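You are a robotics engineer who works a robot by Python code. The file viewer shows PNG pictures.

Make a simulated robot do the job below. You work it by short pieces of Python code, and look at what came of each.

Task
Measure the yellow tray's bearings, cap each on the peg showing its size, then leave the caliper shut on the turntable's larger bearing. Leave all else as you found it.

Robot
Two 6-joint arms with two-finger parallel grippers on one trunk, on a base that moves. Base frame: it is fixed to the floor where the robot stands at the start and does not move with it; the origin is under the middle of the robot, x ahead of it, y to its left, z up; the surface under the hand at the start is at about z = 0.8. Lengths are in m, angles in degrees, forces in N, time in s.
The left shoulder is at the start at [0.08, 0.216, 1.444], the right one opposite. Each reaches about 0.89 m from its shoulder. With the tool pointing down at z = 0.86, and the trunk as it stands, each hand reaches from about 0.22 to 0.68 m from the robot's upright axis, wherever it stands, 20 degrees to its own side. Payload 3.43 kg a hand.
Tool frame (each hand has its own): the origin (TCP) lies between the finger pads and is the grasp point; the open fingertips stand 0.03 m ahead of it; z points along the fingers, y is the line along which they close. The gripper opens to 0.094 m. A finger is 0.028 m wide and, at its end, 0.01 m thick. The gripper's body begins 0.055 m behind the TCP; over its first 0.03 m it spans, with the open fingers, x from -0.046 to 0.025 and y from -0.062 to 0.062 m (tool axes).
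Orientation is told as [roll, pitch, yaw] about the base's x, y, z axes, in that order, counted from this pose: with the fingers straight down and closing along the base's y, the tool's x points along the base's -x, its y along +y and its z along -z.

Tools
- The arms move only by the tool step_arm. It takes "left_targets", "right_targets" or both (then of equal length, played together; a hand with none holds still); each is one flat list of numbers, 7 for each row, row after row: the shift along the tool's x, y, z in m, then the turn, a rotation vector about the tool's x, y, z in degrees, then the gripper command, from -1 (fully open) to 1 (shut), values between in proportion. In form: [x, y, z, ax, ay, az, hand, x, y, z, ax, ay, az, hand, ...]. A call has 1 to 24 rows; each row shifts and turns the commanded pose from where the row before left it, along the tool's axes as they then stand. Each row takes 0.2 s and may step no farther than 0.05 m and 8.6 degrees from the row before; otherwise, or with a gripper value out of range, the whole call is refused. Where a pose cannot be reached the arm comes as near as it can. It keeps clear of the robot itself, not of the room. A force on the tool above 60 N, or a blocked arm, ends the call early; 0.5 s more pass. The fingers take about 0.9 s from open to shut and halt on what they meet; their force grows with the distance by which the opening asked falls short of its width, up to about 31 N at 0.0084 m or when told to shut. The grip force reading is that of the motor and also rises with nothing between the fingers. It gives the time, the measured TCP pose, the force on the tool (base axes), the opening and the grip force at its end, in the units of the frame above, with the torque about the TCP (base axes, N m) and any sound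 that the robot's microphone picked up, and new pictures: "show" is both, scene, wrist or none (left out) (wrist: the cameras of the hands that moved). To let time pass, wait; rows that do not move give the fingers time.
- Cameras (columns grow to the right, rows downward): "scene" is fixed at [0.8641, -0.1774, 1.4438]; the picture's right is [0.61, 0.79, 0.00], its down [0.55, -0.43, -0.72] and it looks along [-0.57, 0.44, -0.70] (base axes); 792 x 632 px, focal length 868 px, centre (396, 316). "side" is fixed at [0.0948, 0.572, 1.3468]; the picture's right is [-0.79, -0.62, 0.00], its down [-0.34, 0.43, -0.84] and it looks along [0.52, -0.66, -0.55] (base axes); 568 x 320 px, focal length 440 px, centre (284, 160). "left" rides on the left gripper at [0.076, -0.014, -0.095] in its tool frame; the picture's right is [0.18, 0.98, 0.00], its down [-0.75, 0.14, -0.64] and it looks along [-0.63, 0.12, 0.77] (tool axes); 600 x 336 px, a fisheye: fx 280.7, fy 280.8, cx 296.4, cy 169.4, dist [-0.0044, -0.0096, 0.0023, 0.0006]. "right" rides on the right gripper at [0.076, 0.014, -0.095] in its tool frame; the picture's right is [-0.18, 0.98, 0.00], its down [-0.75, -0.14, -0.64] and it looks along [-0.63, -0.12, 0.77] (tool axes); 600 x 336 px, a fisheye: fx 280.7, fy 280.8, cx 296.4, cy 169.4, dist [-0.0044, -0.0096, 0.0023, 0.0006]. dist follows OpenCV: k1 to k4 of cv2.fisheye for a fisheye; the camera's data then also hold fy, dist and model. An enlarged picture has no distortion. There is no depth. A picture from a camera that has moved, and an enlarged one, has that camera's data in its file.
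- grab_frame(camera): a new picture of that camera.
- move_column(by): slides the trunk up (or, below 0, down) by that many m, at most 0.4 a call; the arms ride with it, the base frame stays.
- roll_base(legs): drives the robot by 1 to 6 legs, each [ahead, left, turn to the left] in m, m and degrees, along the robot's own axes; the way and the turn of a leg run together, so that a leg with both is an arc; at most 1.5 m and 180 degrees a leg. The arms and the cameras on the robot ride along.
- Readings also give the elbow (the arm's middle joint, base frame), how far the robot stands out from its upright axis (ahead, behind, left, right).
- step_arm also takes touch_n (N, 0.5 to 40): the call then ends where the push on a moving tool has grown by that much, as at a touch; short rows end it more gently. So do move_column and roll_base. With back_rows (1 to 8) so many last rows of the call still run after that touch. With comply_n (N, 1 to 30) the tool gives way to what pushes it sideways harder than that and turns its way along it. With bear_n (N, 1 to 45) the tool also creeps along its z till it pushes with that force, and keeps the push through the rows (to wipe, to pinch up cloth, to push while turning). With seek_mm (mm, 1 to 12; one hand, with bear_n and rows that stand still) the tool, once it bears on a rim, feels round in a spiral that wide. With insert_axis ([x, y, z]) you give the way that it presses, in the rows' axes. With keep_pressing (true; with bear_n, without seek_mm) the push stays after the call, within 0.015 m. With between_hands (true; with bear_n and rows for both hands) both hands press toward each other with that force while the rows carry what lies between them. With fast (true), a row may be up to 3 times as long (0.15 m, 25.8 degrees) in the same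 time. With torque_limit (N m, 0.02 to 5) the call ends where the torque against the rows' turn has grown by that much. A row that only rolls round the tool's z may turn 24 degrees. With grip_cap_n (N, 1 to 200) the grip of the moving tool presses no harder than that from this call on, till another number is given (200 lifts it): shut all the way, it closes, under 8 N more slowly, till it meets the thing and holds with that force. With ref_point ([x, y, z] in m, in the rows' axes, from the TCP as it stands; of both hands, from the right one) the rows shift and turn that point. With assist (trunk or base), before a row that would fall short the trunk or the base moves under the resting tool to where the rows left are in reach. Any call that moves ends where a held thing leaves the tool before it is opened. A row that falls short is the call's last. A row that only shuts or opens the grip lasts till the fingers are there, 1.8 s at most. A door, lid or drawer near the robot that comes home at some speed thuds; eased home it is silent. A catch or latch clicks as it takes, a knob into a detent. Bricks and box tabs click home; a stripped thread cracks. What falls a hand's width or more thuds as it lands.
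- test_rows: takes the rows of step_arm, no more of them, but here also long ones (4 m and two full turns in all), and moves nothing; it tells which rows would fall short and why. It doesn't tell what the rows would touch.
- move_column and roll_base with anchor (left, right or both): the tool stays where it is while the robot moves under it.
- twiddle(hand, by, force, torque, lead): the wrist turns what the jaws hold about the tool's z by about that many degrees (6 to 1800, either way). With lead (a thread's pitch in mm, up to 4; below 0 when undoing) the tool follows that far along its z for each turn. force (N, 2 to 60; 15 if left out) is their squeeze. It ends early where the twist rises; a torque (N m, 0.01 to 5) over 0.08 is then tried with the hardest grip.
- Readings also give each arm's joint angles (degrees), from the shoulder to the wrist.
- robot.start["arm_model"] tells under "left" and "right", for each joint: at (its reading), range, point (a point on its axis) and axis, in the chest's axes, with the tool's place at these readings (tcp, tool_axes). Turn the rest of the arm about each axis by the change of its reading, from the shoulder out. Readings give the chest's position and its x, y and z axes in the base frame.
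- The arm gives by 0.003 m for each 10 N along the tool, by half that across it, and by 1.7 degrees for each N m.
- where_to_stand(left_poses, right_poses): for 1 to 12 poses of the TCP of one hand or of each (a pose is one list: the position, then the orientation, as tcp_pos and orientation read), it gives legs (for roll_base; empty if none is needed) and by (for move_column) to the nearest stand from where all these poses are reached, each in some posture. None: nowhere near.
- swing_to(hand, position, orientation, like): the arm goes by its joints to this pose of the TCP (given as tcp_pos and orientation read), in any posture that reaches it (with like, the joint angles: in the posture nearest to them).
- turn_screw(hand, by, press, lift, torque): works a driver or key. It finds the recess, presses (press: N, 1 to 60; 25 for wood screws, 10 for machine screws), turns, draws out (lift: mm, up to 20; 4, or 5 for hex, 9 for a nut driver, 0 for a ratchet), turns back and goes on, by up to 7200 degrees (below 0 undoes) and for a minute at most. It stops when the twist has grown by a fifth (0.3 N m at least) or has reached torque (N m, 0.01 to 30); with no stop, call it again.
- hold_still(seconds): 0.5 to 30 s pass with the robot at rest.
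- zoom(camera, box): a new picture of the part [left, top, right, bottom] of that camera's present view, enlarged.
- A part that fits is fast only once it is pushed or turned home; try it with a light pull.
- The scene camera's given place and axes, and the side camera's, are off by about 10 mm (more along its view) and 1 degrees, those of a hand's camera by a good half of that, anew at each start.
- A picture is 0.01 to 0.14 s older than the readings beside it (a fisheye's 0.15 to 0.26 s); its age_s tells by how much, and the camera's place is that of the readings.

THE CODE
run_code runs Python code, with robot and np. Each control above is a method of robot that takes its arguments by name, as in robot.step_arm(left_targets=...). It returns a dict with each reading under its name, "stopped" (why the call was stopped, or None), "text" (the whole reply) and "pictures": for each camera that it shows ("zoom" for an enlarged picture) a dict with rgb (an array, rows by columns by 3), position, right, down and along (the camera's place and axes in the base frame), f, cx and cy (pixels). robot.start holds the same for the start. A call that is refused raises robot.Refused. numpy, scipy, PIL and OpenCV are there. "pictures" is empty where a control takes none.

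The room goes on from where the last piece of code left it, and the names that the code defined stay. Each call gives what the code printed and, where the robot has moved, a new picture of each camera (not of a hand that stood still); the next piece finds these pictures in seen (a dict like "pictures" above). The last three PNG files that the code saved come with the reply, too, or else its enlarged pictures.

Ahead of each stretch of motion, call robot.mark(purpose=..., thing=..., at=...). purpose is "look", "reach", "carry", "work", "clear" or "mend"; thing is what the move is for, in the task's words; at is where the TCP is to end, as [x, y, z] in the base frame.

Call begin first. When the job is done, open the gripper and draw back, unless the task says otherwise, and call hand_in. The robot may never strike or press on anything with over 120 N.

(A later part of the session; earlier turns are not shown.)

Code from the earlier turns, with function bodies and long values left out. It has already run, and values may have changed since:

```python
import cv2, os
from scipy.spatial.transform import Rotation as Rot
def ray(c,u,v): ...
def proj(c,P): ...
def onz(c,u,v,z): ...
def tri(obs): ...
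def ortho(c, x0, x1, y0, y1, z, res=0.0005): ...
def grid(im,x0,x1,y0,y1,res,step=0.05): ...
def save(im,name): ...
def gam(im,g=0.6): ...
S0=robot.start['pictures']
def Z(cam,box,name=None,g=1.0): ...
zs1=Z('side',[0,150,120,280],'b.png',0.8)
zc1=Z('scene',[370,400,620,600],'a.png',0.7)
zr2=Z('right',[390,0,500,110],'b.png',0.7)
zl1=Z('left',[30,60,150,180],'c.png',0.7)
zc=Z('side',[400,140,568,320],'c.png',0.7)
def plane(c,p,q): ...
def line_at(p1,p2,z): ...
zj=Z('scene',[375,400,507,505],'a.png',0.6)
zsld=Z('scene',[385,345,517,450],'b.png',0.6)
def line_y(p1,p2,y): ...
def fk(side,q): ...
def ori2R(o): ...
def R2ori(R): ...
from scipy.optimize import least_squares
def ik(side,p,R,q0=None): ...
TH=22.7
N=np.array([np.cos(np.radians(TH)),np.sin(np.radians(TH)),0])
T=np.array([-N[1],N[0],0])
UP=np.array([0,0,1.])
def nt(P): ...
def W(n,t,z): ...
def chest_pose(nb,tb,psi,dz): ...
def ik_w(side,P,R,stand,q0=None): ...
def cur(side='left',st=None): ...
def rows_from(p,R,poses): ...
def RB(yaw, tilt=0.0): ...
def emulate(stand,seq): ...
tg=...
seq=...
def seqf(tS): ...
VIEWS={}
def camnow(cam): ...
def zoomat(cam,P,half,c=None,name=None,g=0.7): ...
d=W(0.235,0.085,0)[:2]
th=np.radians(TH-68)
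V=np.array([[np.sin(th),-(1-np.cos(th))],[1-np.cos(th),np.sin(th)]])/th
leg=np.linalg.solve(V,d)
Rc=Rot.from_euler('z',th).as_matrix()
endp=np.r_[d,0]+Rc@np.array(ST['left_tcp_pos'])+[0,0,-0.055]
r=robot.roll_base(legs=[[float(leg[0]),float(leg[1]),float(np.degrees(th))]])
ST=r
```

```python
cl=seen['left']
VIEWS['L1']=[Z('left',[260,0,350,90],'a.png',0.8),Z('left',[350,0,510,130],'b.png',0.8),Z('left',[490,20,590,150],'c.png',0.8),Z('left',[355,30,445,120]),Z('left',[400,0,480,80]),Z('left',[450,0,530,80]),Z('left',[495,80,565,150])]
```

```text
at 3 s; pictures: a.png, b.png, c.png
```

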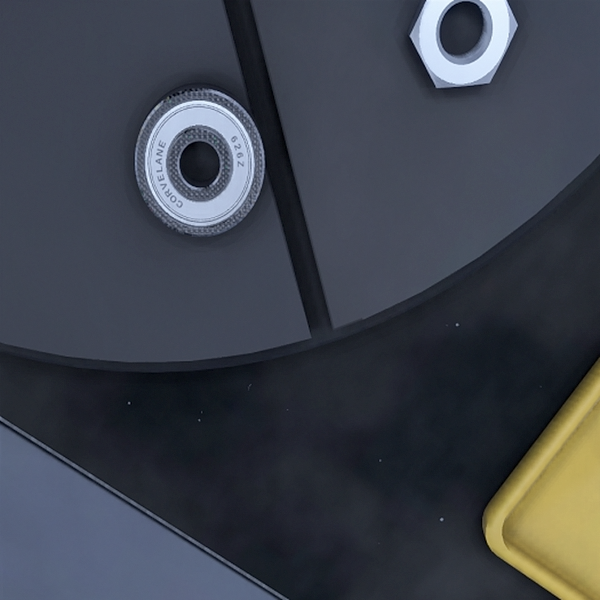

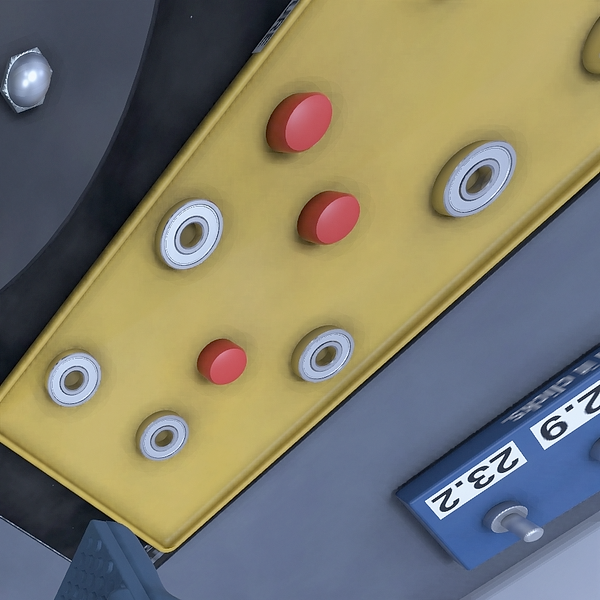

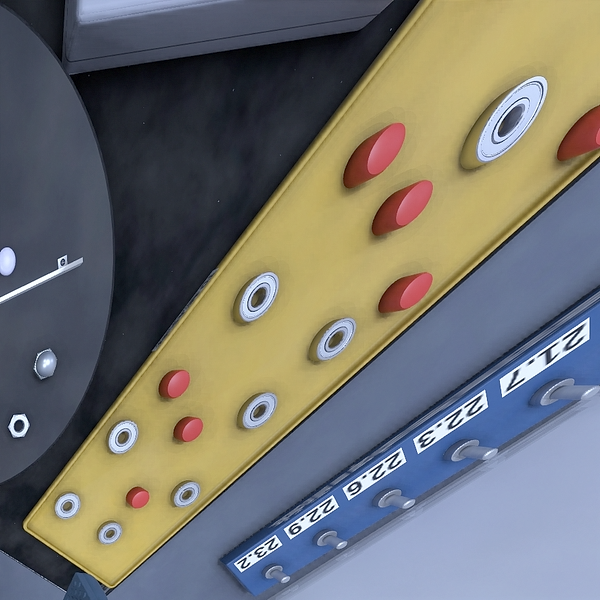

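```python
VIEWS['SD1']=[Z('side',[0,140,180,270],'a.png',0.8),Z('side',[150,135,290,215],'b.png',0.7),Z('side',[80,135,180,200],'c.png',0.8),Z('side',[10,190,110,260]),Z('side',[0,145,95,200]),Z('side',[205,160,300,215])]
```

```text
at 3 s; pictures: a.png, b.png, c.png
```

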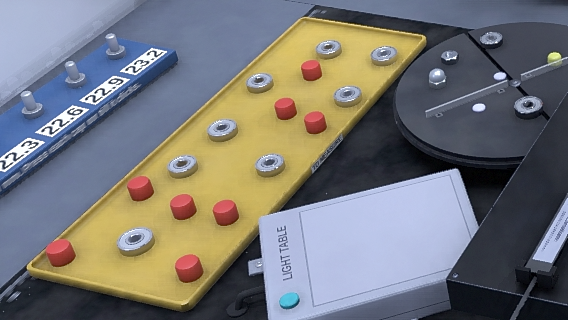

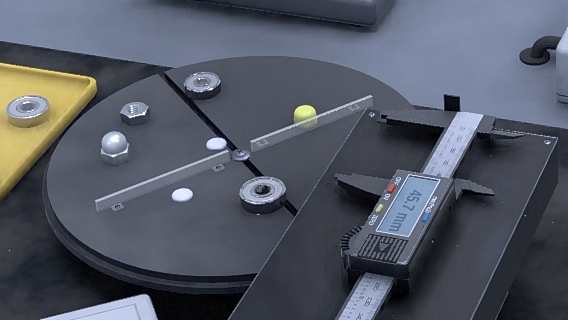

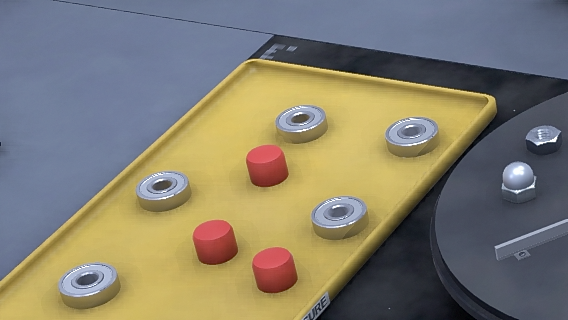

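```python
cr=seen['right']
print('green',nt(tri([(cr,344,13),(S0['right'],121,96)])[0]),'knob',nt(tri([(cr,388,6),(S0['right'],146,107)])[0]),'washer',nt(tri([(cr,329,137),(S0['right'],100,156)])[0]))
print('right tcp',nt(ST['right_tcp_pos']))
zt=Z('left',[500,30,590,120],'a.png',0.8)
zt2=Z('side',[0,160,80,215],'b.png',0.8)
```

```text
green [ 0.4595 -0.4376  0.8407] knob [ 0.4902 -0.4189  0.847 ] washer [ 0.49   -0.5856  0.8035]
right tcp [ 0.428  -0.49    0.9872]
at 3 s; pictures: a.png, b.png
```

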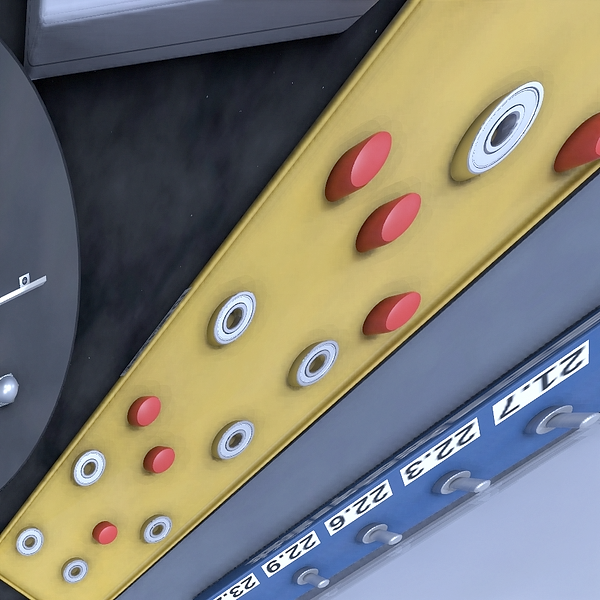

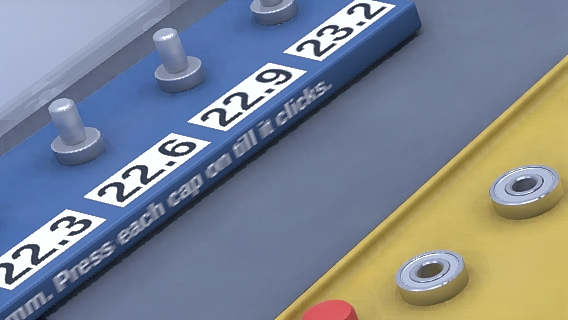

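```python
robot.mark(purpose='reach',thing="the yellow tray's bearings",at=[0.759,0.063,0.934])
r=robot.move_column(by=-0.055); ST=r; print(r['text'])
VIEWS['L2']=[Z('left',[255,0,345,90]),Z('left',[370,0,470,100]),Z('left',[440,0,540,100]),Z('left',[500,60,590,150]),Z('left',[380,0,560,120],'a.png',0.8),Z('left',[160,80,260,180],'b.png'),Z('left',[350,110,450,210],'c.png')]
```

```text
time_s: 3.9
left_tcp_pos: [0.7616, 0.0638, 0.9333]
left_orientation: [0.1, 0.0, -44.4]
left_wrist_force: [-0.4, 0.1, 0.1]
left_torque: [-0.02, -0.03, 0.01]
left_finger_gap: 0.094
left_gripper_force: 0.1
left_joint angles: [15.8, 12.8, 0.0, 101.1, 0.0, -113.9, -15.8]
left_elbow: [0.4907, 0.2102, 1.0449]
right_tcp_pos: [0.5867, -0.2861, 0.9327]
right_orientation: [0.1, -0.1, -44.4]
right_wrist_force: [0.2, 0.5, 0.4]
right_torque: [0.01, 0.02, 0.0]
right_finger_gap: 0.0941
right_gripper_force: 0.0
right_joint angles: [-18.4, 34.6, 0.0, 66.8, 0.0, -101.3, 18.4]
right_elbow: [0.3007, -0.144, 1.1114]
trunk travel left (down, up): [-0.72, 0.12]
robot x, y, heading: [0.1819, 0.1656, -44.5]
stands out: [0.655, 0.4, 0.392, 0.355]
chest position: [0.1813, 0.1684, 1.389]
chest axes: [[0.7143, -0.6998, 0.0001], [0.6998, 0.7143, 0.0001], [-0.0001, 0.0, 1.0]]
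at 4 s; pictures: scene, right, left, side, a.png, b.png, c.png
```

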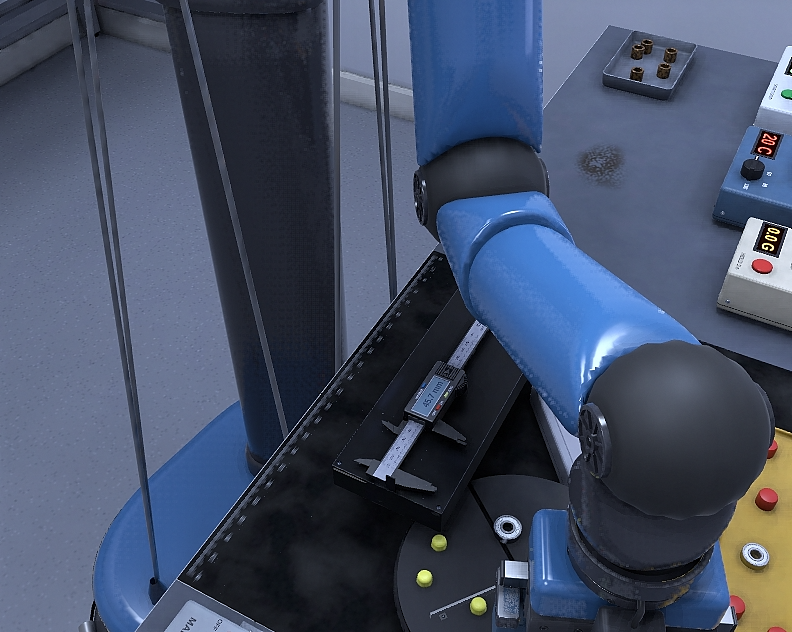

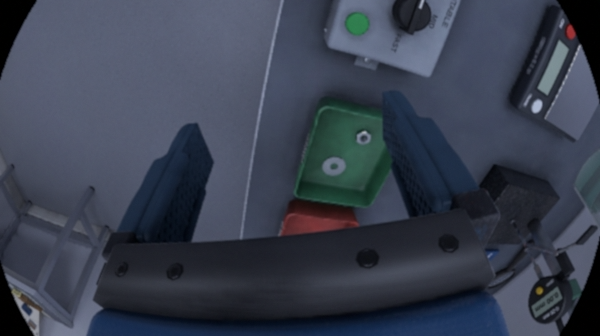

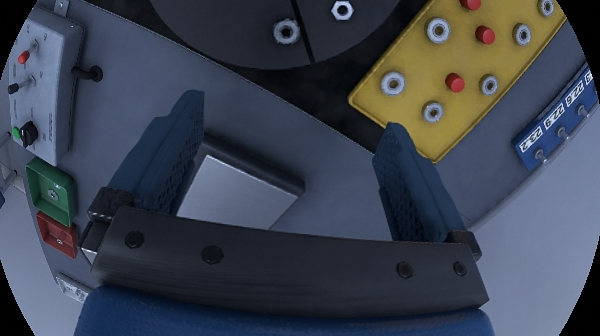

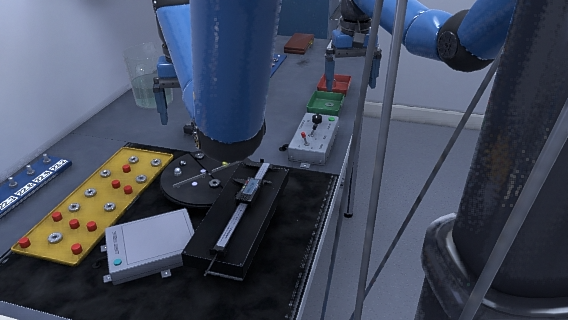

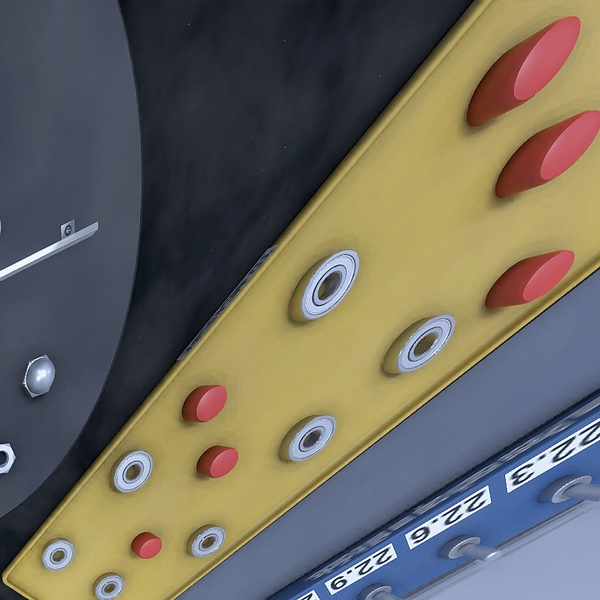

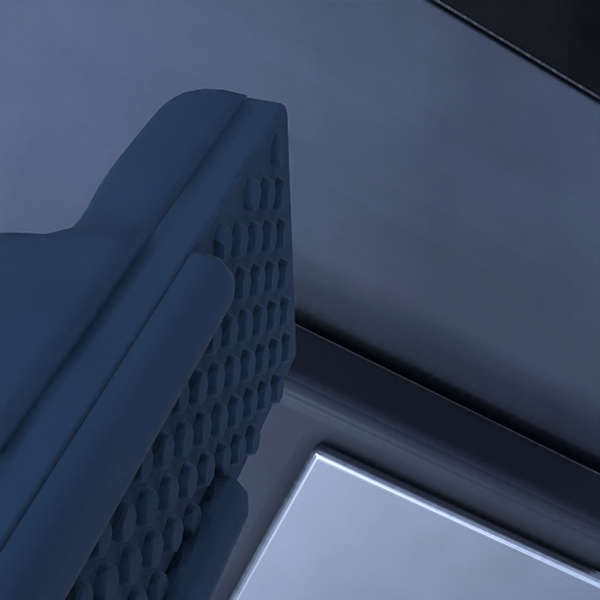

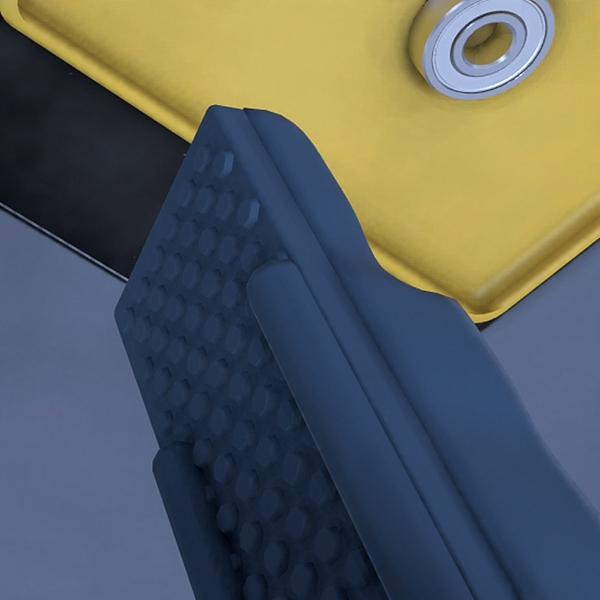

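```python
from scipy.ndimage import map_coordinates, gaussian_filter
from scipy.optimize import minimize
def gray(c):
    if '_g' not in c: c['_g']=gaussian_filter(c['rgb'].astype(float).mean(2)**0.7,0.6)
    return c['_g']
def inview(c,P,m=0.013):
    P=np.asarray(P)
    if (P-c['position'])@c['along']<0.02: return False
    uv=proj(c,P+np.array([[m,0,0],[-m,0,0],[0,m,0],[0,-m,0]])); H,Wd=c['rgb'].shape[:2]
    return bool((uv>2).all() and (uv[:,0]<Wd-2).all() and (uv[:,1]<H-2).all())
ANG=np.linspace(0,2*np.pi,90,endpoint=False)
def polar(c,P,rs,ang=ANG,img=None):
    pts=np.asarray(P)+np.stack([np.outer(rs,np.cos(ang)),np.outer(rs,np.sin(ang)),np.zeros((len(rs),len(ang)))],-1)
    uv=proj(c,pts); return map_coordinates(gray(c) if img is None else img,[uv[...,1],uv[...,0]],order=1,mode='nearest')
def symscore(c,P,rs,ang=ANG):
    g=np.diff(polar(c,P,rs,ang),axis=0); g=np.tanh(g/1.5)
    return float((g.mean(1)**2).sum())
def find_ring(c,P,search=0.006,r0=0.0038,r1=0.0105,ang=ANG):
    rs=np.arange(r0,r1,0.0002); best=[]
    st=0.0004
    for dx in np.arange(-search,search+1e-9,st):
        for dy in np.arange(-search,search+1e-9,st):
            best.append((symscore(c,P+[dx,dy,0],rs[::2],ang[::3]),dx,dy))
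    s,dx,dy=max(best)
    o=minimize(lambda x:-symscore(c,P+[x[0]*1e-3,x[1]*1e-3,0],rs,ang),[dx*1e3,dy*1e3],method='Nelder-Mead',options=dict(xatol=0.005,fatol=1e-4,initial_simplex=np.array([dx*1e3,dy*1e3])+np.array([[0,0],[.25,0],[0,.25]])))
    return P+[o.x[0]*1e-3,o.x[1]*1e-3,0],-o.fun
zs=VIEWS['SD1'][0]
Bpx=[(384,54),(328,47),(348,94),(261,81),(271,163),(222,128),(182,164),(135,240)]
Cpx=[(311,65),(315,116),(285,102),(226,205),(182,199),(140,181),(189,260),(60,246)]
for i,p in enumerate(Bpx): print('B',i,nt(onz(zs,*p,0.815)))
for i,p in enumerate(Cpx): print('C',i,nt(onz(zs,*p,0.819)))
zz=VIEWS['L1'][2]
for p in [(68,505),(110,533),(123,436),(187,494),(259,295),(260,410),(335,339),(512,119)]: print('B L1',nt(onz(zz,*p,0.815)))
zz=VIEWS['L2'][4]
for p in [(59,553),(109,587),(133,470),(208,541),(330,285),(311,437),(427,344)]: print('B L2',nt(onz(zz,*p,0.815)))
def totool(P,st,side='left'):
    p,R=cur(side,st); return R.T@(P-p)
for z,p in [(VIEWS['L2'][5],(286,103)),(VIEWS['L2'][5],(295,358)),(VIEWS['L2'][6],(213,105)),(VIEWS['L2'][6],(114,316))]:
    print(totool(onz(z,*p,ST['left_tcp_pos'][2]-0.03),ST))
print(totool(VIEWS['L2'][5]['position'],ST), totool(VIEWS['L1'][0]['position'],dict(left_tcp_pos=[0.7589, 0.0631, 0.9898],left_orientation=[0.1, 0.0, -44.4])), totool(VIEWS['L0'][0]['position'],robot.start))
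```

```text
B 0 [ 0.7959 -0.2108  0.815 ]
B 1 [ 0.8504 -0.2076  0.815 ]
B 2 [ 0.7943 -0.1475  0.815 ]
B 3 [ 0.8766 -0.1445  0.815 ]
B 4 [ 0.803  -0.0496  0.815 ]
B 5 [ 0.8674 -0.078   0.815 ]
B 6 [ 0.8686 -0.0301  0.815 ]
B 7 [0.8453 0.0513 0.815 ]
C 0 [ 0.8449 -0.1728  0.819 ]
C 1 [ 0.8002 -0.108   0.819 ]
C 2 [ 0.835  -0.1185  0.819 ]
C 3 [0.8026 0.0056 0.819 ]
C 4 [0.8379 0.0086 0.819 ]
C 5 [ 0.8817 -0.0004  0.819 ]
C 6 [0.7919 0.0615 0.819 ]
C 7 [0.8875 0.0738 0.819 ]
B L1 [ 0.7979 -0.1954  0.815 ]
B L1 [ 0.8501 -0.1921  0.815 ]
B L1 [ 0.7959 -0.1339  0.815 ]
B L1 [ 0.8782 -0.1312  0.815 ]
B L1 [ 0.8054 -0.0393  0.815 ]
B L1 [ 0.8677 -0.0669  0.815 ]
B L1 [ 0.8683 -0.0211  0.815 ]
B L1 [0.8468 0.0575 0.815 ]
B L2 [ 0.7978 -0.1954  0.815 ]
B L2 [ 0.8498 -0.1929  0.815 ]
B L2 [ 0.7966 -0.135   0.815 ]
B L2 [ 0.8776 -0.1324  0.815 ]
B L2 [ 0.807  -0.0413  0.815 ]
B L2 [ 0.8669 -0.0689  0.815 ]
B L2 [ 0.8699 -0.0222  0.815 ]
[ 0.0145 -0.0509  0.0299]
[-0.0138 -0.051   0.0299]
[0.0144 0.0459 0.0301]
[-0.0135  0.0458  0.0301]
[ 0.0763 -0.0157 -0.0955] [ 0.0772 -0.0144 -0.0937] [ 0.074  -0.0136 -0.0941]
at 4 s; pictures: none, as the robot has not moved
```

```python
for k in ('L0','L1','L2'): print(k,VIEWS[k][0]['position'],VIEWS[k][0]['right'],VIEWS[k][0]['along'])
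BN=[(0.7979,-0.1954),(0.850,-0.1925),(0.7962,-0.1345),(0.878,-0.132),(0.806,-0.040),(0.867,-0.068),(0.869,-0.0215),(0.8468,0.0575)]
FE={f'B{i}':W(n,t,0.815) for i,(n,t) in enumerate(BN)}
FE['T608']=W(0.6313,-0.1281,0.8393)
FE['T626']=tri([(VIEWS['L1'][0],200,160),(VIEWS['L2'][0],*proj(VIEWS['L2'][0],onz(seen['left'],286,31,0.838))),(VIEWS['SD1'][1],202,81)])[0]; print(nt(FE['T626']))
OFFS={'SD1':W(-0.001,-0.012,0),'SC0':W(0,0,0)}
OBS=[]  # (viewkey, cam, feature, u, v, sigma_px)
tiles=[]
def tile(c,P,label,half=0.016,res=0.00025):
    im=ortho(c,P[0]-half,P[0]+half,P[1]-half,P[1]+half,P[2],res).copy()
    im=gam(im,0.8); m=im.shape[0]//2
    cv2.drawMarker(im,(m,m),(0,255,0),cv2.MARKER_CROSS,9,1); cv2.putText(im,label,(1,10),0,0.35,(255,255,255),1)
    return cv2.resize(im,(128,128))
def sheet(tiles,name,ncol=8):
    while len(tiles)%ncol: tiles=tiles+[np.zeros_like(tiles[0])]
    save(np.vstack([np.hstack(tiles[i:i+ncol]) for i in range(0,len(tiles),ncol)]),name)
def resol(c,P):
    a=proj(c,np.array([P,P+[1e-3,0,0],P+[0,1e-3,0]])); return np.linalg.svd(np.array([a[1]-a[0],a[2]-a[0]]))[1].min()
cand={}
for vk,vs in VIEWS.items():
    for fk_,P in FE.items():
        P0=P+OFFS.get(vk,0)
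        if vk=='SC0':
            if fk_=='B4': P0=onz(S0['scene'],756,555,P[2])
            elif fk_=='T608': P0=onz(S0['scene'],507.7,526.5,P[2])
            else: continue
        if vk=='SD1' and fk_=='T608': P0=onz(VIEWS['SD1'][1],262,189,P[2])
        if vk=='SD1' and fk_=='T626': P0=onz(VIEWS['SD1'][1],202,81,P[2])
        cs=[c for c in vs if inview(c,P0)]
        if not cs: continue
        c=max(cs,key=lambda c:resol(c,P0))
        Pf,s=find_ring(c,P0,search=0.008)
        cand[(vk,fk_)]=(c,Pf,s); tiles.append(tile(c,Pf,f'{vk} {fk_} {s:.1f}'))
sheet(tiles,'a.png')
```

```text
L0 [0.4117 0.3161 1.0823] [-0.1838  0.9829  0.0014] [ 0.631   0.1192 -0.7666]
L1 [0.6936 0.1067 1.0835] [0.557  0.8305 0.0007] [ 0.5346 -0.358  -0.7655]
L2 [0.696  0.1059 1.0288] [0.5563 0.831  0.0006] [ 0.5344 -0.3572 -0.7661]
[ 0.6942 -0.2068  0.8511]
at 4 s; pictures: a.png
```

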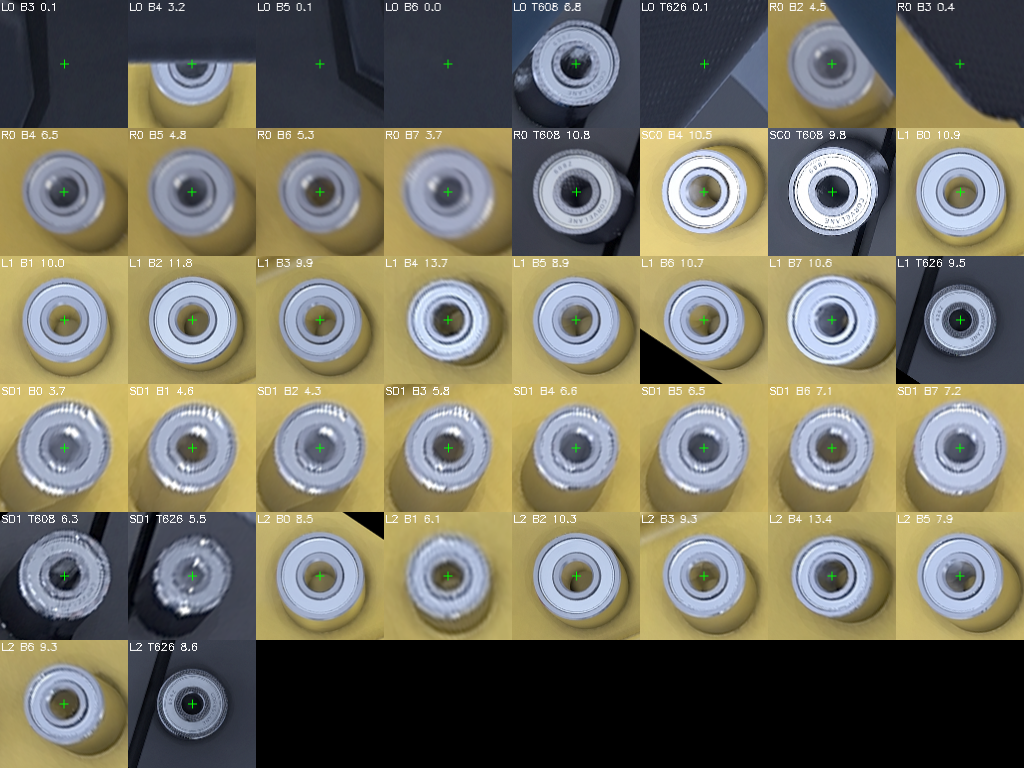

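```python
def camR(c):
    M=np.stack([c['right'],c['down'],c['along']],1); U,_,Vt=np.linalg.svd(M); return U@Vt
def dircam(c,u,v):
    o,d=ray(c,u,v); return np.stack([c['right'],c['down'],c['along']],0)@d
HE_R0={'left':camR(dict(right=np.array([0.184,0.9829,0]),down=np.array([-0.754,0.1412,-0.6415]),along=np.array([-0.6305,0.118,0.7672]))),
       'right':camR(dict(right=np.array([-0.184,0.9829,0]),down=np.array([-0.754,-0.1412,-0.6415]),along=np.array([-0.6305,-0.118,0.7672])))}
HE_p0={'left':np.array([0.0758,-0.0142,-0.0947]),'right':np.array([0.0758,0.0142,-0.0947])}
POSE={}  # viewkey -> (camname, tool p, tool R, sigma)
def toolpose(side,st,c):
    p,R=cur(side,st); R2=camR(c)@HE_R0[side].T
    Rm=Rot.from_matrix([R,R2]).mean(weights=[1,2]).as_matrix()
    return (p+np.array(c['position'])-Rm@HE_p0[side])/2,Rm
st1=dict(left_tcp_pos=[0.7589, 0.0631, 0.9898],left_orientation=[0.1, 0.0, -44.4])
POSE['L0']=('left',*toolpose('left',robot.start,VIEWS['L0'][0]))
POSE['R0']=('right',*toolpose('right',robot.start,VIEWS['R0'][0]))
POSE['L1']=('left',*toolpose('left',st1,VIEWS['L1'][0]))
POSE['L2']=('left',*toolpose('left',ST,VIEWS['L2'][0]))
POSE['SC0']=('scene',); POSE['SD1']=('side',)
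FIX={'scene':(np.array(S0['scene']['position']),camR(S0['scene'])),'side':(np.array(S0['side']['position']),camR(S0['side']))}
OBS={}
def addobs(vk,c,f,P=None,uv=None,spx=0.7):
    if uv is None: uv=proj(c,P)
    d=dircam(c,*uv); OBS[(vk,f)]=(d/np.linalg.norm(d),max(spx/c['f']*(d[2] if c.get('model')!='fisheye' else 1),1.5e-4))
for (vk,f),(c,Pf,s) in cand.items():
    if s>3.5 and (vk,f) not in [('L0','B4')]: addobs(vk,c,f,Pf,spx=1.0 if vk in('R0','SD1') else 0.7)
FING=[(dircam(VIEWS['L2'][5],286,103),1,-1),(dircam(VIEWS['L2'][5],295,358),-1,-1),(dircam(VIEWS['L2'][6],213,105),1,1),(dircam(VIEWS['L2'][6],114,316),-1,1)]
CAL={k:np.zeros(6) for k in ('left','right','scene','side')}; DV={}
GROUPS=[[f'B{i}' for i in range(8)],[f'C{i}' for i in range(8)],['sA','sB','sC','sD'],[f'P{i}' for i in range(8)]]
def rv(x): return Rot.from_rotvec(x).as_matrix()
def campose(vk,cal=None,dv=None):
    cal=cal or CAL; dv=DV if dv is None else dv
    e=POSE[vk]; x=cal[e[0]]
    if len(e)==1:
        p,R=FIX[e[0]]; return p+R@x[:3],R@rv(x[3:])
    y=dv.get(vk,np.zeros(6)); p=e[1]+y[:3]; R=rv(y[3:])@e[2]
    return p+R@(HE_p0[e[0]]+x[:3]),R@HE_R0[e[0]]@rv(x[3:])
FP=np.array([0.014,0.0477])
def BA(verbose=True):
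    global FP
    cnt={}
    for (vk,f) in OBS: cnt[f]=cnt.get(f,0)+1
    fs=[f for f in FE if cnt.get(f,0)>=1]; vks=[k for k in POSE if len(POSE[k])>1 and any(v==k for v,_ in OBS)]; cams=list(CAL)
    x0=np.r_[np.concatenate([CAL[k] for k in cams]),np.concatenate([DV.get(k,np.zeros(6)) for k in vks]),np.concatenate([FE[f] for f in fs]),FP]
    FE0={f:FE[f].copy() for f in fs}
    keys=[k for k in OBS if k[1] in fs]
    def unpack(x):
        cal={k:x[6*i:6*i+6] for i,k in enumerate(cams)}; o=24
        dv={k:x[o+6*i:o+6*i+6] for i,k in enumerate(vks)}; o+=6*len(vks)
        fe={f:x[o+3*i:o+3*i+3] for i,f in enumerate(fs)}
        return cal,dv,fe,x[-2:]
    D=np.array([OBS[k][0] for k in keys]); SG=np.array([OBS[k][1] for k in keys])
    def fun(x,split=False):
        cal,dv,fe,fp=unpack(x); cp={k:campose(k,cal,dv) for k in set(k[0] for k in keys)}
        Q=np.array([cp[vk][1].T@(fe[f]-cp[vk][0]) for vk,f in keys]); Q/=np.linalg.norm(Q,axis=1)[:,None]
        ro=(Q-D)/SG[:,None]
        if split: return ro
        nr=np.linalg.norm(ro,axis=1)[:,None]; ro=ro/np.sqrt(np.sqrt(1+(nr/2.5)**2))
        r=[ro.ravel()]
        for k in cams:
            s=np.r_[[0.004]*3,[np.radians(0.5)]*3] if k in('left','right') else np.r_[0.008,0.008,0.015,[np.radians(0.9)]*3]
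            r.append(cal[k]/s)
        for k in vks: r.append(dv[k]/np.r_[[0.0008]*3,[np.radians(0.07)]*3])
        for f in fs: r.append((fe[f]-FE0[f])/0.05)
        for g in GROUPS:
            z=np.array([fe[f][2] for f in g if f in fe])
            if len(z)>1: r.append((z-z.mean())/0.0001)
        xc=cal['left']; pc=HE_p0['left']+xc[:3]; Rc=HE_R0['left']@rv(xc[3:])
        for d,sx,sy in FING:
            q=Rc.T@(np.array([sx*fp[0],sy*fp[1],0.03])-pc); r.append((q/np.linalg.norm(q)-d/np.linalg.norm(d))/0.002)
        r.append((fp-[0.0138,0.0476])/[0.0006,0.0005])
        return np.concatenate(r)
    s=least_squares(fun,x0,x_scale=0.001,max_nfev=30)
    cal,dv,fe,fp=unpack(s.x); CAL.update({k:v.copy() for k,v in cal.items()}); DV.update({k:v.copy() for k,v in dv.items()}); FE.update({k:v.copy() for k,v in fe.items()}); FP=fp.copy()
    ro=np.linalg.norm(fun(s.x,True),axis=1); cov=np.linalg.inv(s.jac.T@s.jac); sd=np.sqrt(np.diag(cov))
    if verbose:
        print('cost',round(2*s.cost,1),'nobs',len(keys),'worst',[(keys[i],round(ro[i],1)) for i in np.argsort(-ro)[:6]])
        for i,k in enumerate(cams): print(k,np.round(CAL[k][:3]*1e3,1),np.round(np.degrees(CAL[k][3:]),2),'sd',np.round(sd[6*i:6*i+3]*1e3,1),np.round(np.degrees(sd[6*i+3:6*i+6]),2))
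        print('fing',FP)
        for k in vks: print(k,np.round(DV[k][:3]*1e3,1),np.round(np.degrees(DV[k][3:]),2))
        o=24+6*len(vks)
        for i,f in enumerate(fs): print(f,nt(FE[f]),cnt[f],np.round(sd[o+3*i:o+3*i+3]*1e3,1))
def fixcam(vk,c):
    p,R=campose(vk); d={k:v for k,v in c.items()}; d.update(position=p,right=R[:,0],down=R[:,1],along=R[:,2]); return d
BA()
```

```text
cost 12.2 nobs 36 worst [(('L2', 'B1'), np.float64(0.7)), (('L2', 'B3'), np.float64(0.3)), (('L1', 'B2'), np.float64(0.3)), (('SD1', 'B0'), np.float64(0.3)), (('L2', 'B2'), np.float64(0.2)), (('L1', 'B4'), np.float64(0.2))]
left [-1.1  0.4  0.4] [0.03 0.24 0.25] sd [0.9 0.7 1.1] [0.26 0.21 0.15]
right [-0.6  1.6  0.1] [ 0.13  0.31 -0.26] sd [1.9 1.8 2.6] [0.27 0.27 0.18]
scene [4.3 3.1 5.8] [-0.45  0.6   0.86] sd [6.1 6.4 6.5] [0.55 0.52 0.32]
side [-5.9  3.8  0.2] [-0.41 -0.37  0.02] sd [3.7 3.6 7.2] [0.19 0.25 0.2 ]
fing [0.0139 0.0479]
L0 [-0.4 -0.2 -0.2] [ 0.    0.01 -0.02]
R0 [ 0.   0.1 -0. ] [0.   0.   0.01]
L1 [ 1.   0.1 -0.5] [-0.01 -0.01 -0.01]
L2 [-0.7 -0.   0.8] [ 0.01 -0.01  0.01]
B0 [ 0.8036 -0.1975  0.8104] 3 [1.4 0.9 1.9]
B1 [ 0.8572 -0.1935  0.8104] 3 [1.7 1.  1.9]
B2 [ 0.8022 -0.1345  0.8104] 4 [1.3 1.1 1.9]
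B3 [ 0.8858 -0.1315  0.8104] 3 [1.8 1.3 1.9]
B4 [ 0.812  -0.0378  0.8104] 5 [1.3 1.7 1.9]
B5 [ 0.8753 -0.0659  0.8104] 4 [1.6 1.7 1.9]
B6 [ 0.8764 -0.0183  0.8104] 4 [1.6 2.  1.9]
B7 [0.854  0.0614 0.8104] 3 [1.5 2.5 1.9]
T608 [ 0.6313 -0.1261  0.8386] 4 [1.1 0.9 1.7]
T626 [ 0.7014 -0.208   0.8378] 3 [1.  0.7 1.8]
at 4 s; pictures: none, as the robot has not moved
```

```python
VIEWS['SC0']+=[Z('scene',[320,410,452,515],'b.png',0.6)]
VIEWS['SD1']+=[Z('side',[170,225,265,280]),Z('side',[85,225,180,280])]
csc=fixcam('SC0',S0['scene'])
FE['sA']=tri([(fixcam('R0',zr2),211,346),(fixcam('L0',zl1),308,418),(fixcam('SC0',zc1),218,339)])[0]; zb_=FE['sA'][2]; print(nt(FE['sA']))
FE['sB']=onz(fixcam('L0',zl1),75,202,zb_)
FE['sC']=onz(csc,468.5,281,zb_); FE['sD']=onz(csc,553.5,310.5,zb_)
FE['hub']=tri([(fixcam('SC0',zc1),483,560),(fixcam('R0',zr2),197,531),(fixcam('L0',zl1),480,488)])[0]
FE['btn']=tri([(csc,669.5,374),(fixcam('L0',S0['left']),301,163),(fixcam('SD1',zs1),289,274)])[0]
RR=dict(sA=(0.001,0.003),sB=(0.001,0.003),sC=(0.001,0.003),sD=(0.001,0.003),hub=(0.001,0.004),btn=(0.003,0.0065))
tiles=[];cand={}
for f,(r0,r1) in RR.items():
    for vk,vs in VIEWS.items():
        cs=[fixcam(vk,c) for c in vs]; cs=[c for c in cs if inview(c,FE[f],r1+0.001)]
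        if not cs: continue
        c=max(cs,key=lambda c:resol(c,FE[f])); Pf,s=find_ring(c,FE[f],0.0028,r0,r1)
        cand[(vk,f)]=(c,Pf,s); tiles.append(tile(c,Pf,f'{vk} {f} {s:.1f}',0.008,0.000125))
sheet(tiles,'a.png')
```

```text
[ 0.5843 -0.1555  0.8719]
at 4 s; pictures: b.png, a.png
```

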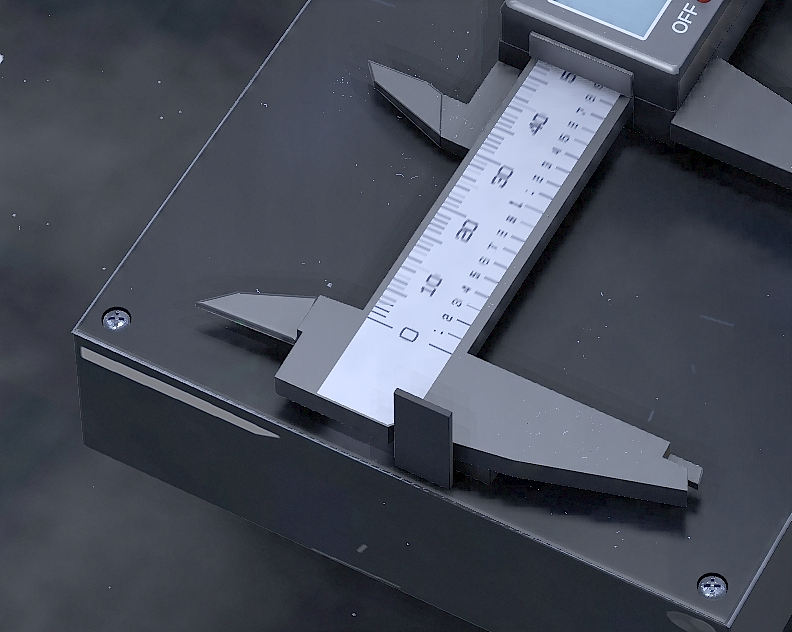

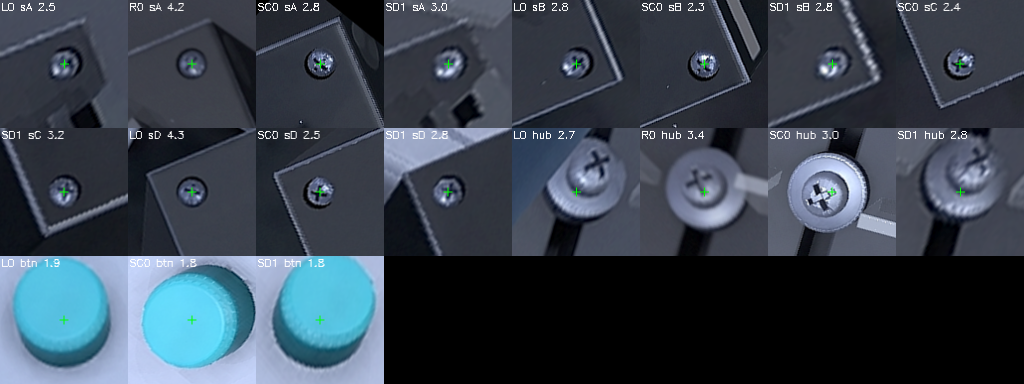

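```python
for (vk,f),(c,Pf,s) in cand.items():
    if f[0]=='s': addobs(vk,c,f,Pf,spx=1.2)
BA()
def orthoNT(c,n0,n1,t0,t1,z,res,step=None,g=0.6):
    ns=np.arange(n1,n0,-res); ts=np.arange(t1,t0,-res); A,B=np.meshgrid(ns,ts,indexing='ij')
    P=A[...,None]*N+B[...,None]*T+z*UP
    uv=proj(c,P).astype(np.float32)
    im=gam(cv2.remap(np.ascontiguousarray(c['rgb']),uv[...,0],uv[...,1],cv2.INTER_CUBIC),g)
    if step:
        ov=grid(im,n0,n1,t0,t1,res,step); im=cv2.addWeighted(im,0.55,ov,0.45,0)
    return im
# heights of jaw top, block top, slider top
cj=fixcam('SC0',zj); cr2=fixcam('R0',zr2); cl1=fixcam('L0',zl1); cs_=fixcam('SC0',zsld)
print('jaw root',nt(tri([(cj,138,414),(cr2,249,124)])[0]),tri([(cj,138,414),(cr2,249,124)])[1])
print('block corner',nt(tri([(fixcam('SC0',zc1),226,364),(cr2,197,372),(cl1,304,426)])[0]))
for a,b in [((158,393),(279,271)),((253,429),(317,315)),((389,222),(414,290)),((297,185),(391,243))]:
    P,e=tri([(cs_,*a),(cl1,*b)]); print('display corner',nt(P),np.round(e,4))
```

```text
cost 14.7 nobs 48 worst [(('L2', 'B1'), np.float64(0.7)), (('SD1', 'sA'), np.float64(0.3)), (('L2', 'B3'), np.float64(0.3)), (('L0', 'sD'), np.float64(0.3)), (('SD1', 'B1'), np.float64(0.3)), (('SD1', 'sD'), np.float64(0.3))]
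left [-1.1  0.8  0.5] [0.05 0.13 0.15] sd [0.8 0.5 1.1] [0.18 0.15 0.12]
right [-1.3  2.5  0.1] [ 0.17  0.21 -0.27] sd [1.4 1.4 2.3] [0.24 0.18 0.17]
scene [ 3.5  6.6 10.6] [-0.24  0.76  0.92] sd [2.8 2.6 2.4] [0.17 0.21 0.15]
side [-8.2  4.1  5.9] [-0.38 -0.29  0.07] sd [2.1 2.4 2.9] [0.13 0.14 0.14]
fing [0.0139 0.0478]
L0 [-0.4 -0.1 -0. ] [-0.01  0.    0.02]
R0 [ 0.1  0.1 -0. ] [-0.    0.    0.01]
L1 [ 1.1  0.1 -0.7] [-0.01 -0.   -0.02]
L2 [-0.8 -0.2  0.9] [ 0.02 -0.01 -0.  ]
B0 [ 0.8027 -0.1976  0.8113] 3 [1.2 0.7 1.7]
B1 [ 0.8559 -0.1936  0.8113] 3 [1.4 0.8 1.7]
B2 [ 0.8013 -0.1349  0.8113] 4 [1.1 0.7 1.7]
B3 [ 0.8843 -0.132   0.8113] 3 [1.4 0.8 1.7]
B4 [ 0.811  -0.0389  0.8113] 5 [1.2 0.8 1.7]
B5 [ 0.8738 -0.0668  0.8113] 4 [1.3 0.9 1.7]
B6 [ 0.8748 -0.0195  0.8113] 4 [1.3 0.9 1.7]
B7 [0.8526 0.0597 0.8113] 3 [1.3 1.1 1.7]
T608 [ 0.6315 -0.1262  0.8394] 4 [0.9 0.7 1.5]
T626 [ 0.7011 -0.208   0.8383] 3 [0.9 0.7 1.7]
sA [ 0.5847 -0.1556  0.8724] 4 [0.9 0.8 1.5]
sB [ 0.4979 -0.1558  0.8724] 3 [0.9 0.9 1.5]
sC [0.4977 0.0847 0.8724] 2 [1.  0.9 1.5]
sD [0.5846 0.0847 0.8724] 3 [0.9 0.7 1.5]
jaw root [ 0.5436 -0.1433  0.8797] [0.00014900330966896453, 0.00014900330966894103]
block corner [ 0.5886 -0.1603  0.8726]
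display corner [ 0.529  -0.0934  0.8881] [0.0001 0.0001]
display corner [ 0.5437 -0.0935  0.889 ] [0.0003 0.0003]
display corner [ 0.5436 -0.0532  0.8904] [0.0004 0.0004]
display corner [ 0.5289 -0.0511  0.8881] [0. 0.]
at 4 s; pictures: none, as the robot has not moved
```

```python
cj=fixcam('SC0',Z('scene',[360,405,492,510]))
save(orthoNT(cj,0.52,0.59,-0.165,-0.08,0.8797,0.0001,0.005),'a.png')
save(orthoNT(cs_,0.51,0.59,-0.11,-0.015,0.889,0.00012,0.005),'b.png')
save(orthoNT(fixcam('L0',VIEWS['L0'][0]),0.51,0.59,-0.165,-0.015,0.889,0.00018,0.005),'c.png')
```

```text
at 4 s; pictures: a.png, b.png, c.png
```

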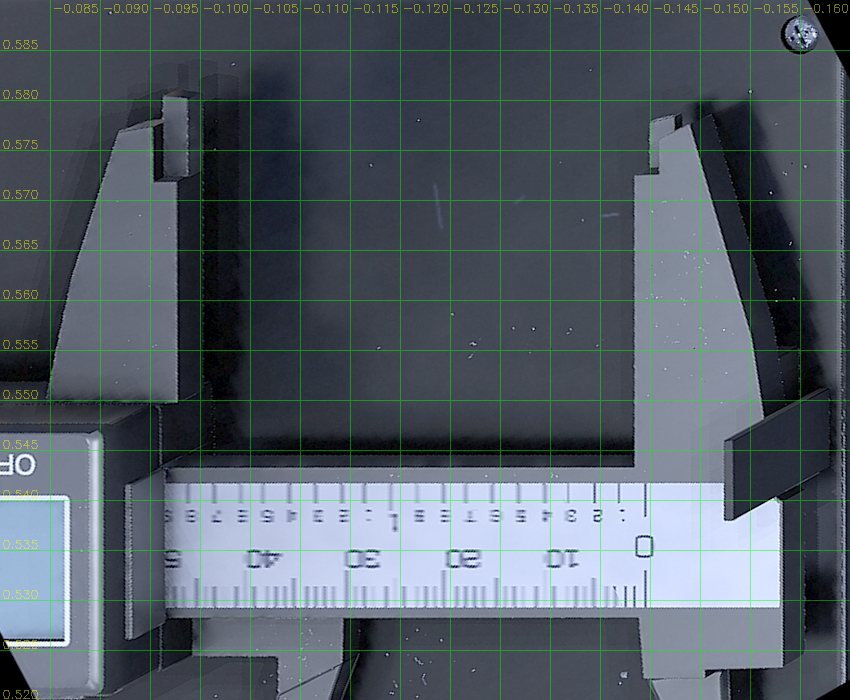

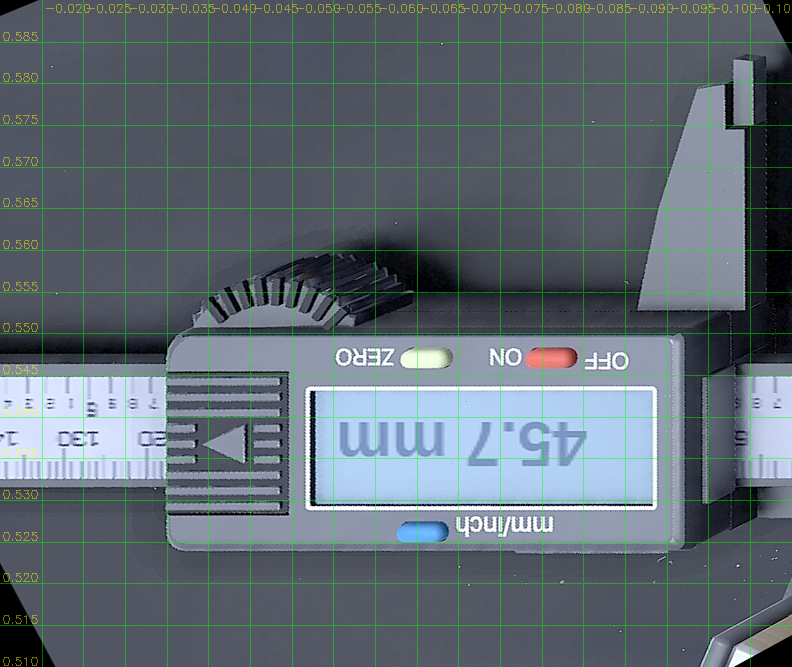

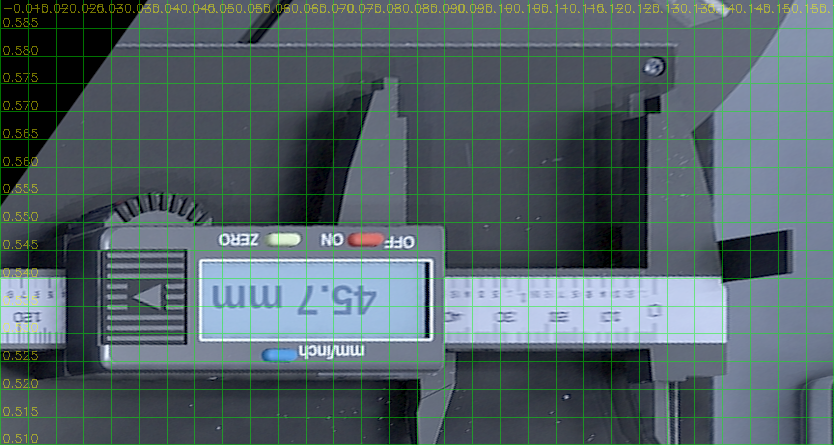

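```python
def best(vk,P,m=0.013):
    cs=[fixcam(vk,c) for c in VIEWS[vk]]; cs=[c for c in cs if inview(c,P,m)]
    return max(cs,key=lambda c:resol(c,P)) if cs else None
save(orthoNT(fixcam('L1',VIEWS['L1'][2]),0.74,1.09,-0.25,0.13,0.809,0.0004,0.02,0.9),'a.png')
save(orthoNT(fixcam('SD1',VIEWS['SD1'][0]),0.74,1.09,-0.25,0.13,0.809,0.0004,0.02,0.9),'b.png')
```

```text
at 4 s; pictures: a.png, b.png
```

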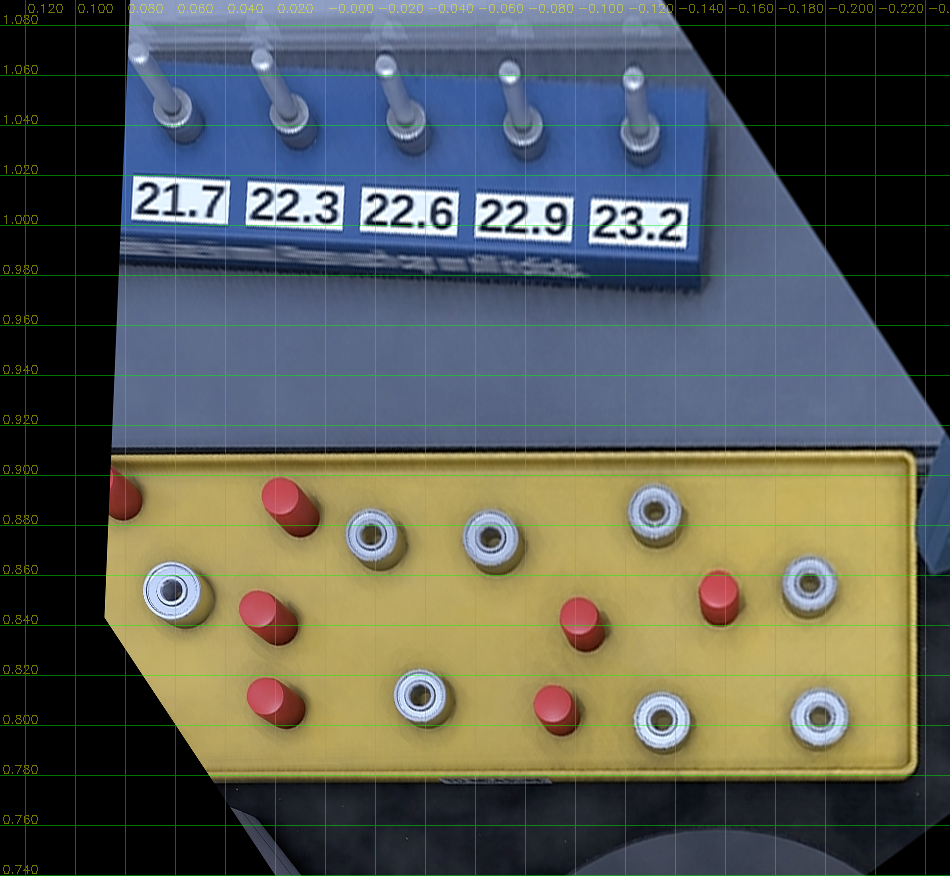

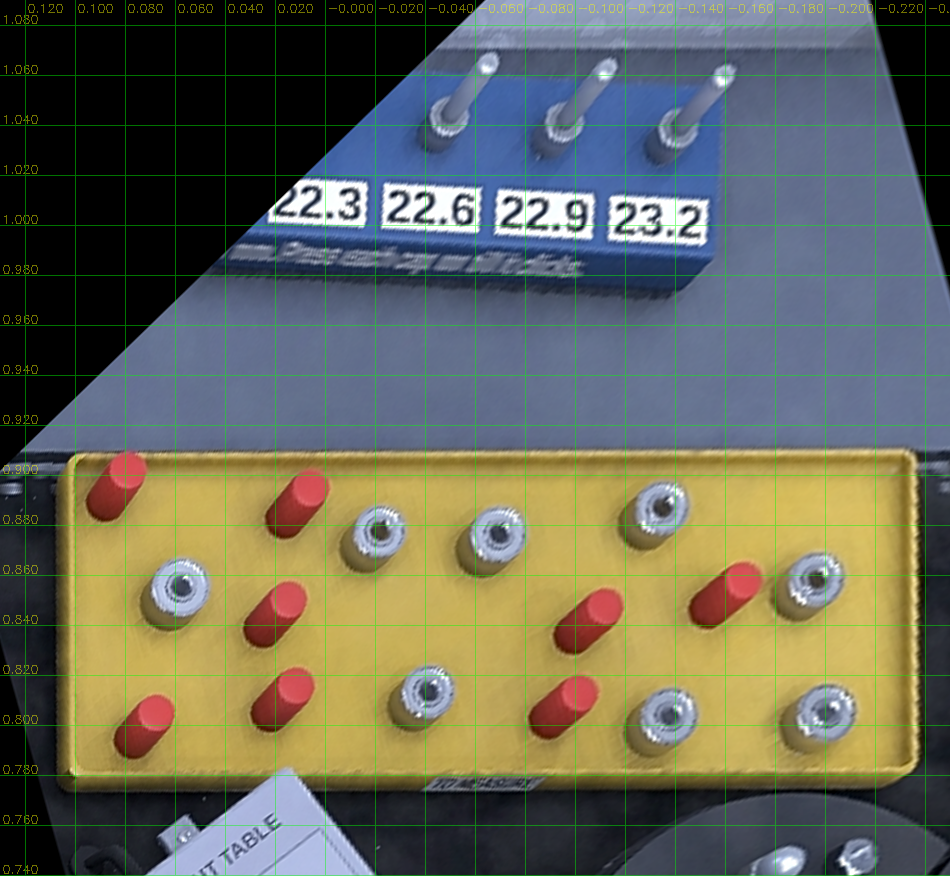

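```python
import matplotlib; matplotlib.use('Agg'); import matplotlib.pyplot as plt
fig,ax=plt.subplots(1,1,figsize=(11,7))
rs=np.arange(0.003,0.013,0.00004); DEST={}
for i in range(8):
    f=f'B{i}'; out=[]
    for vk in ('L1','L2'):
        c=best(vk,FE[f])
        if c is None: continue
        Pf,s=find_ring(c,FE[f],0.0008)
        pr=np.median(polar(c,Pf,rs),axis=1)
        m=(rs>0.0085)&(rs<0.0107); k=np.argmin(gaussian_filter(pr,2)[m]); out.append(round(rs[m][k]*2000,2))
        if vk=='L1': ax.plot(rs*1e3,pr+8*i,label=f)
    print(f,out)
ax.legend(); ax.grid(); plt.savefig('a.png'); plt.close()
```

```text
Traceback (most recent call last):
  File "code32", line 2, in <module>
    import matplotlib; matplotlib.use('Agg'); import matplotlib.pyplot as plt
    ^^^^^^^^^^^^^^^^^
ModuleNotFoundError: No module named 'matplotlib'
at 4 s; pictures: none, as the robot has not moved
```

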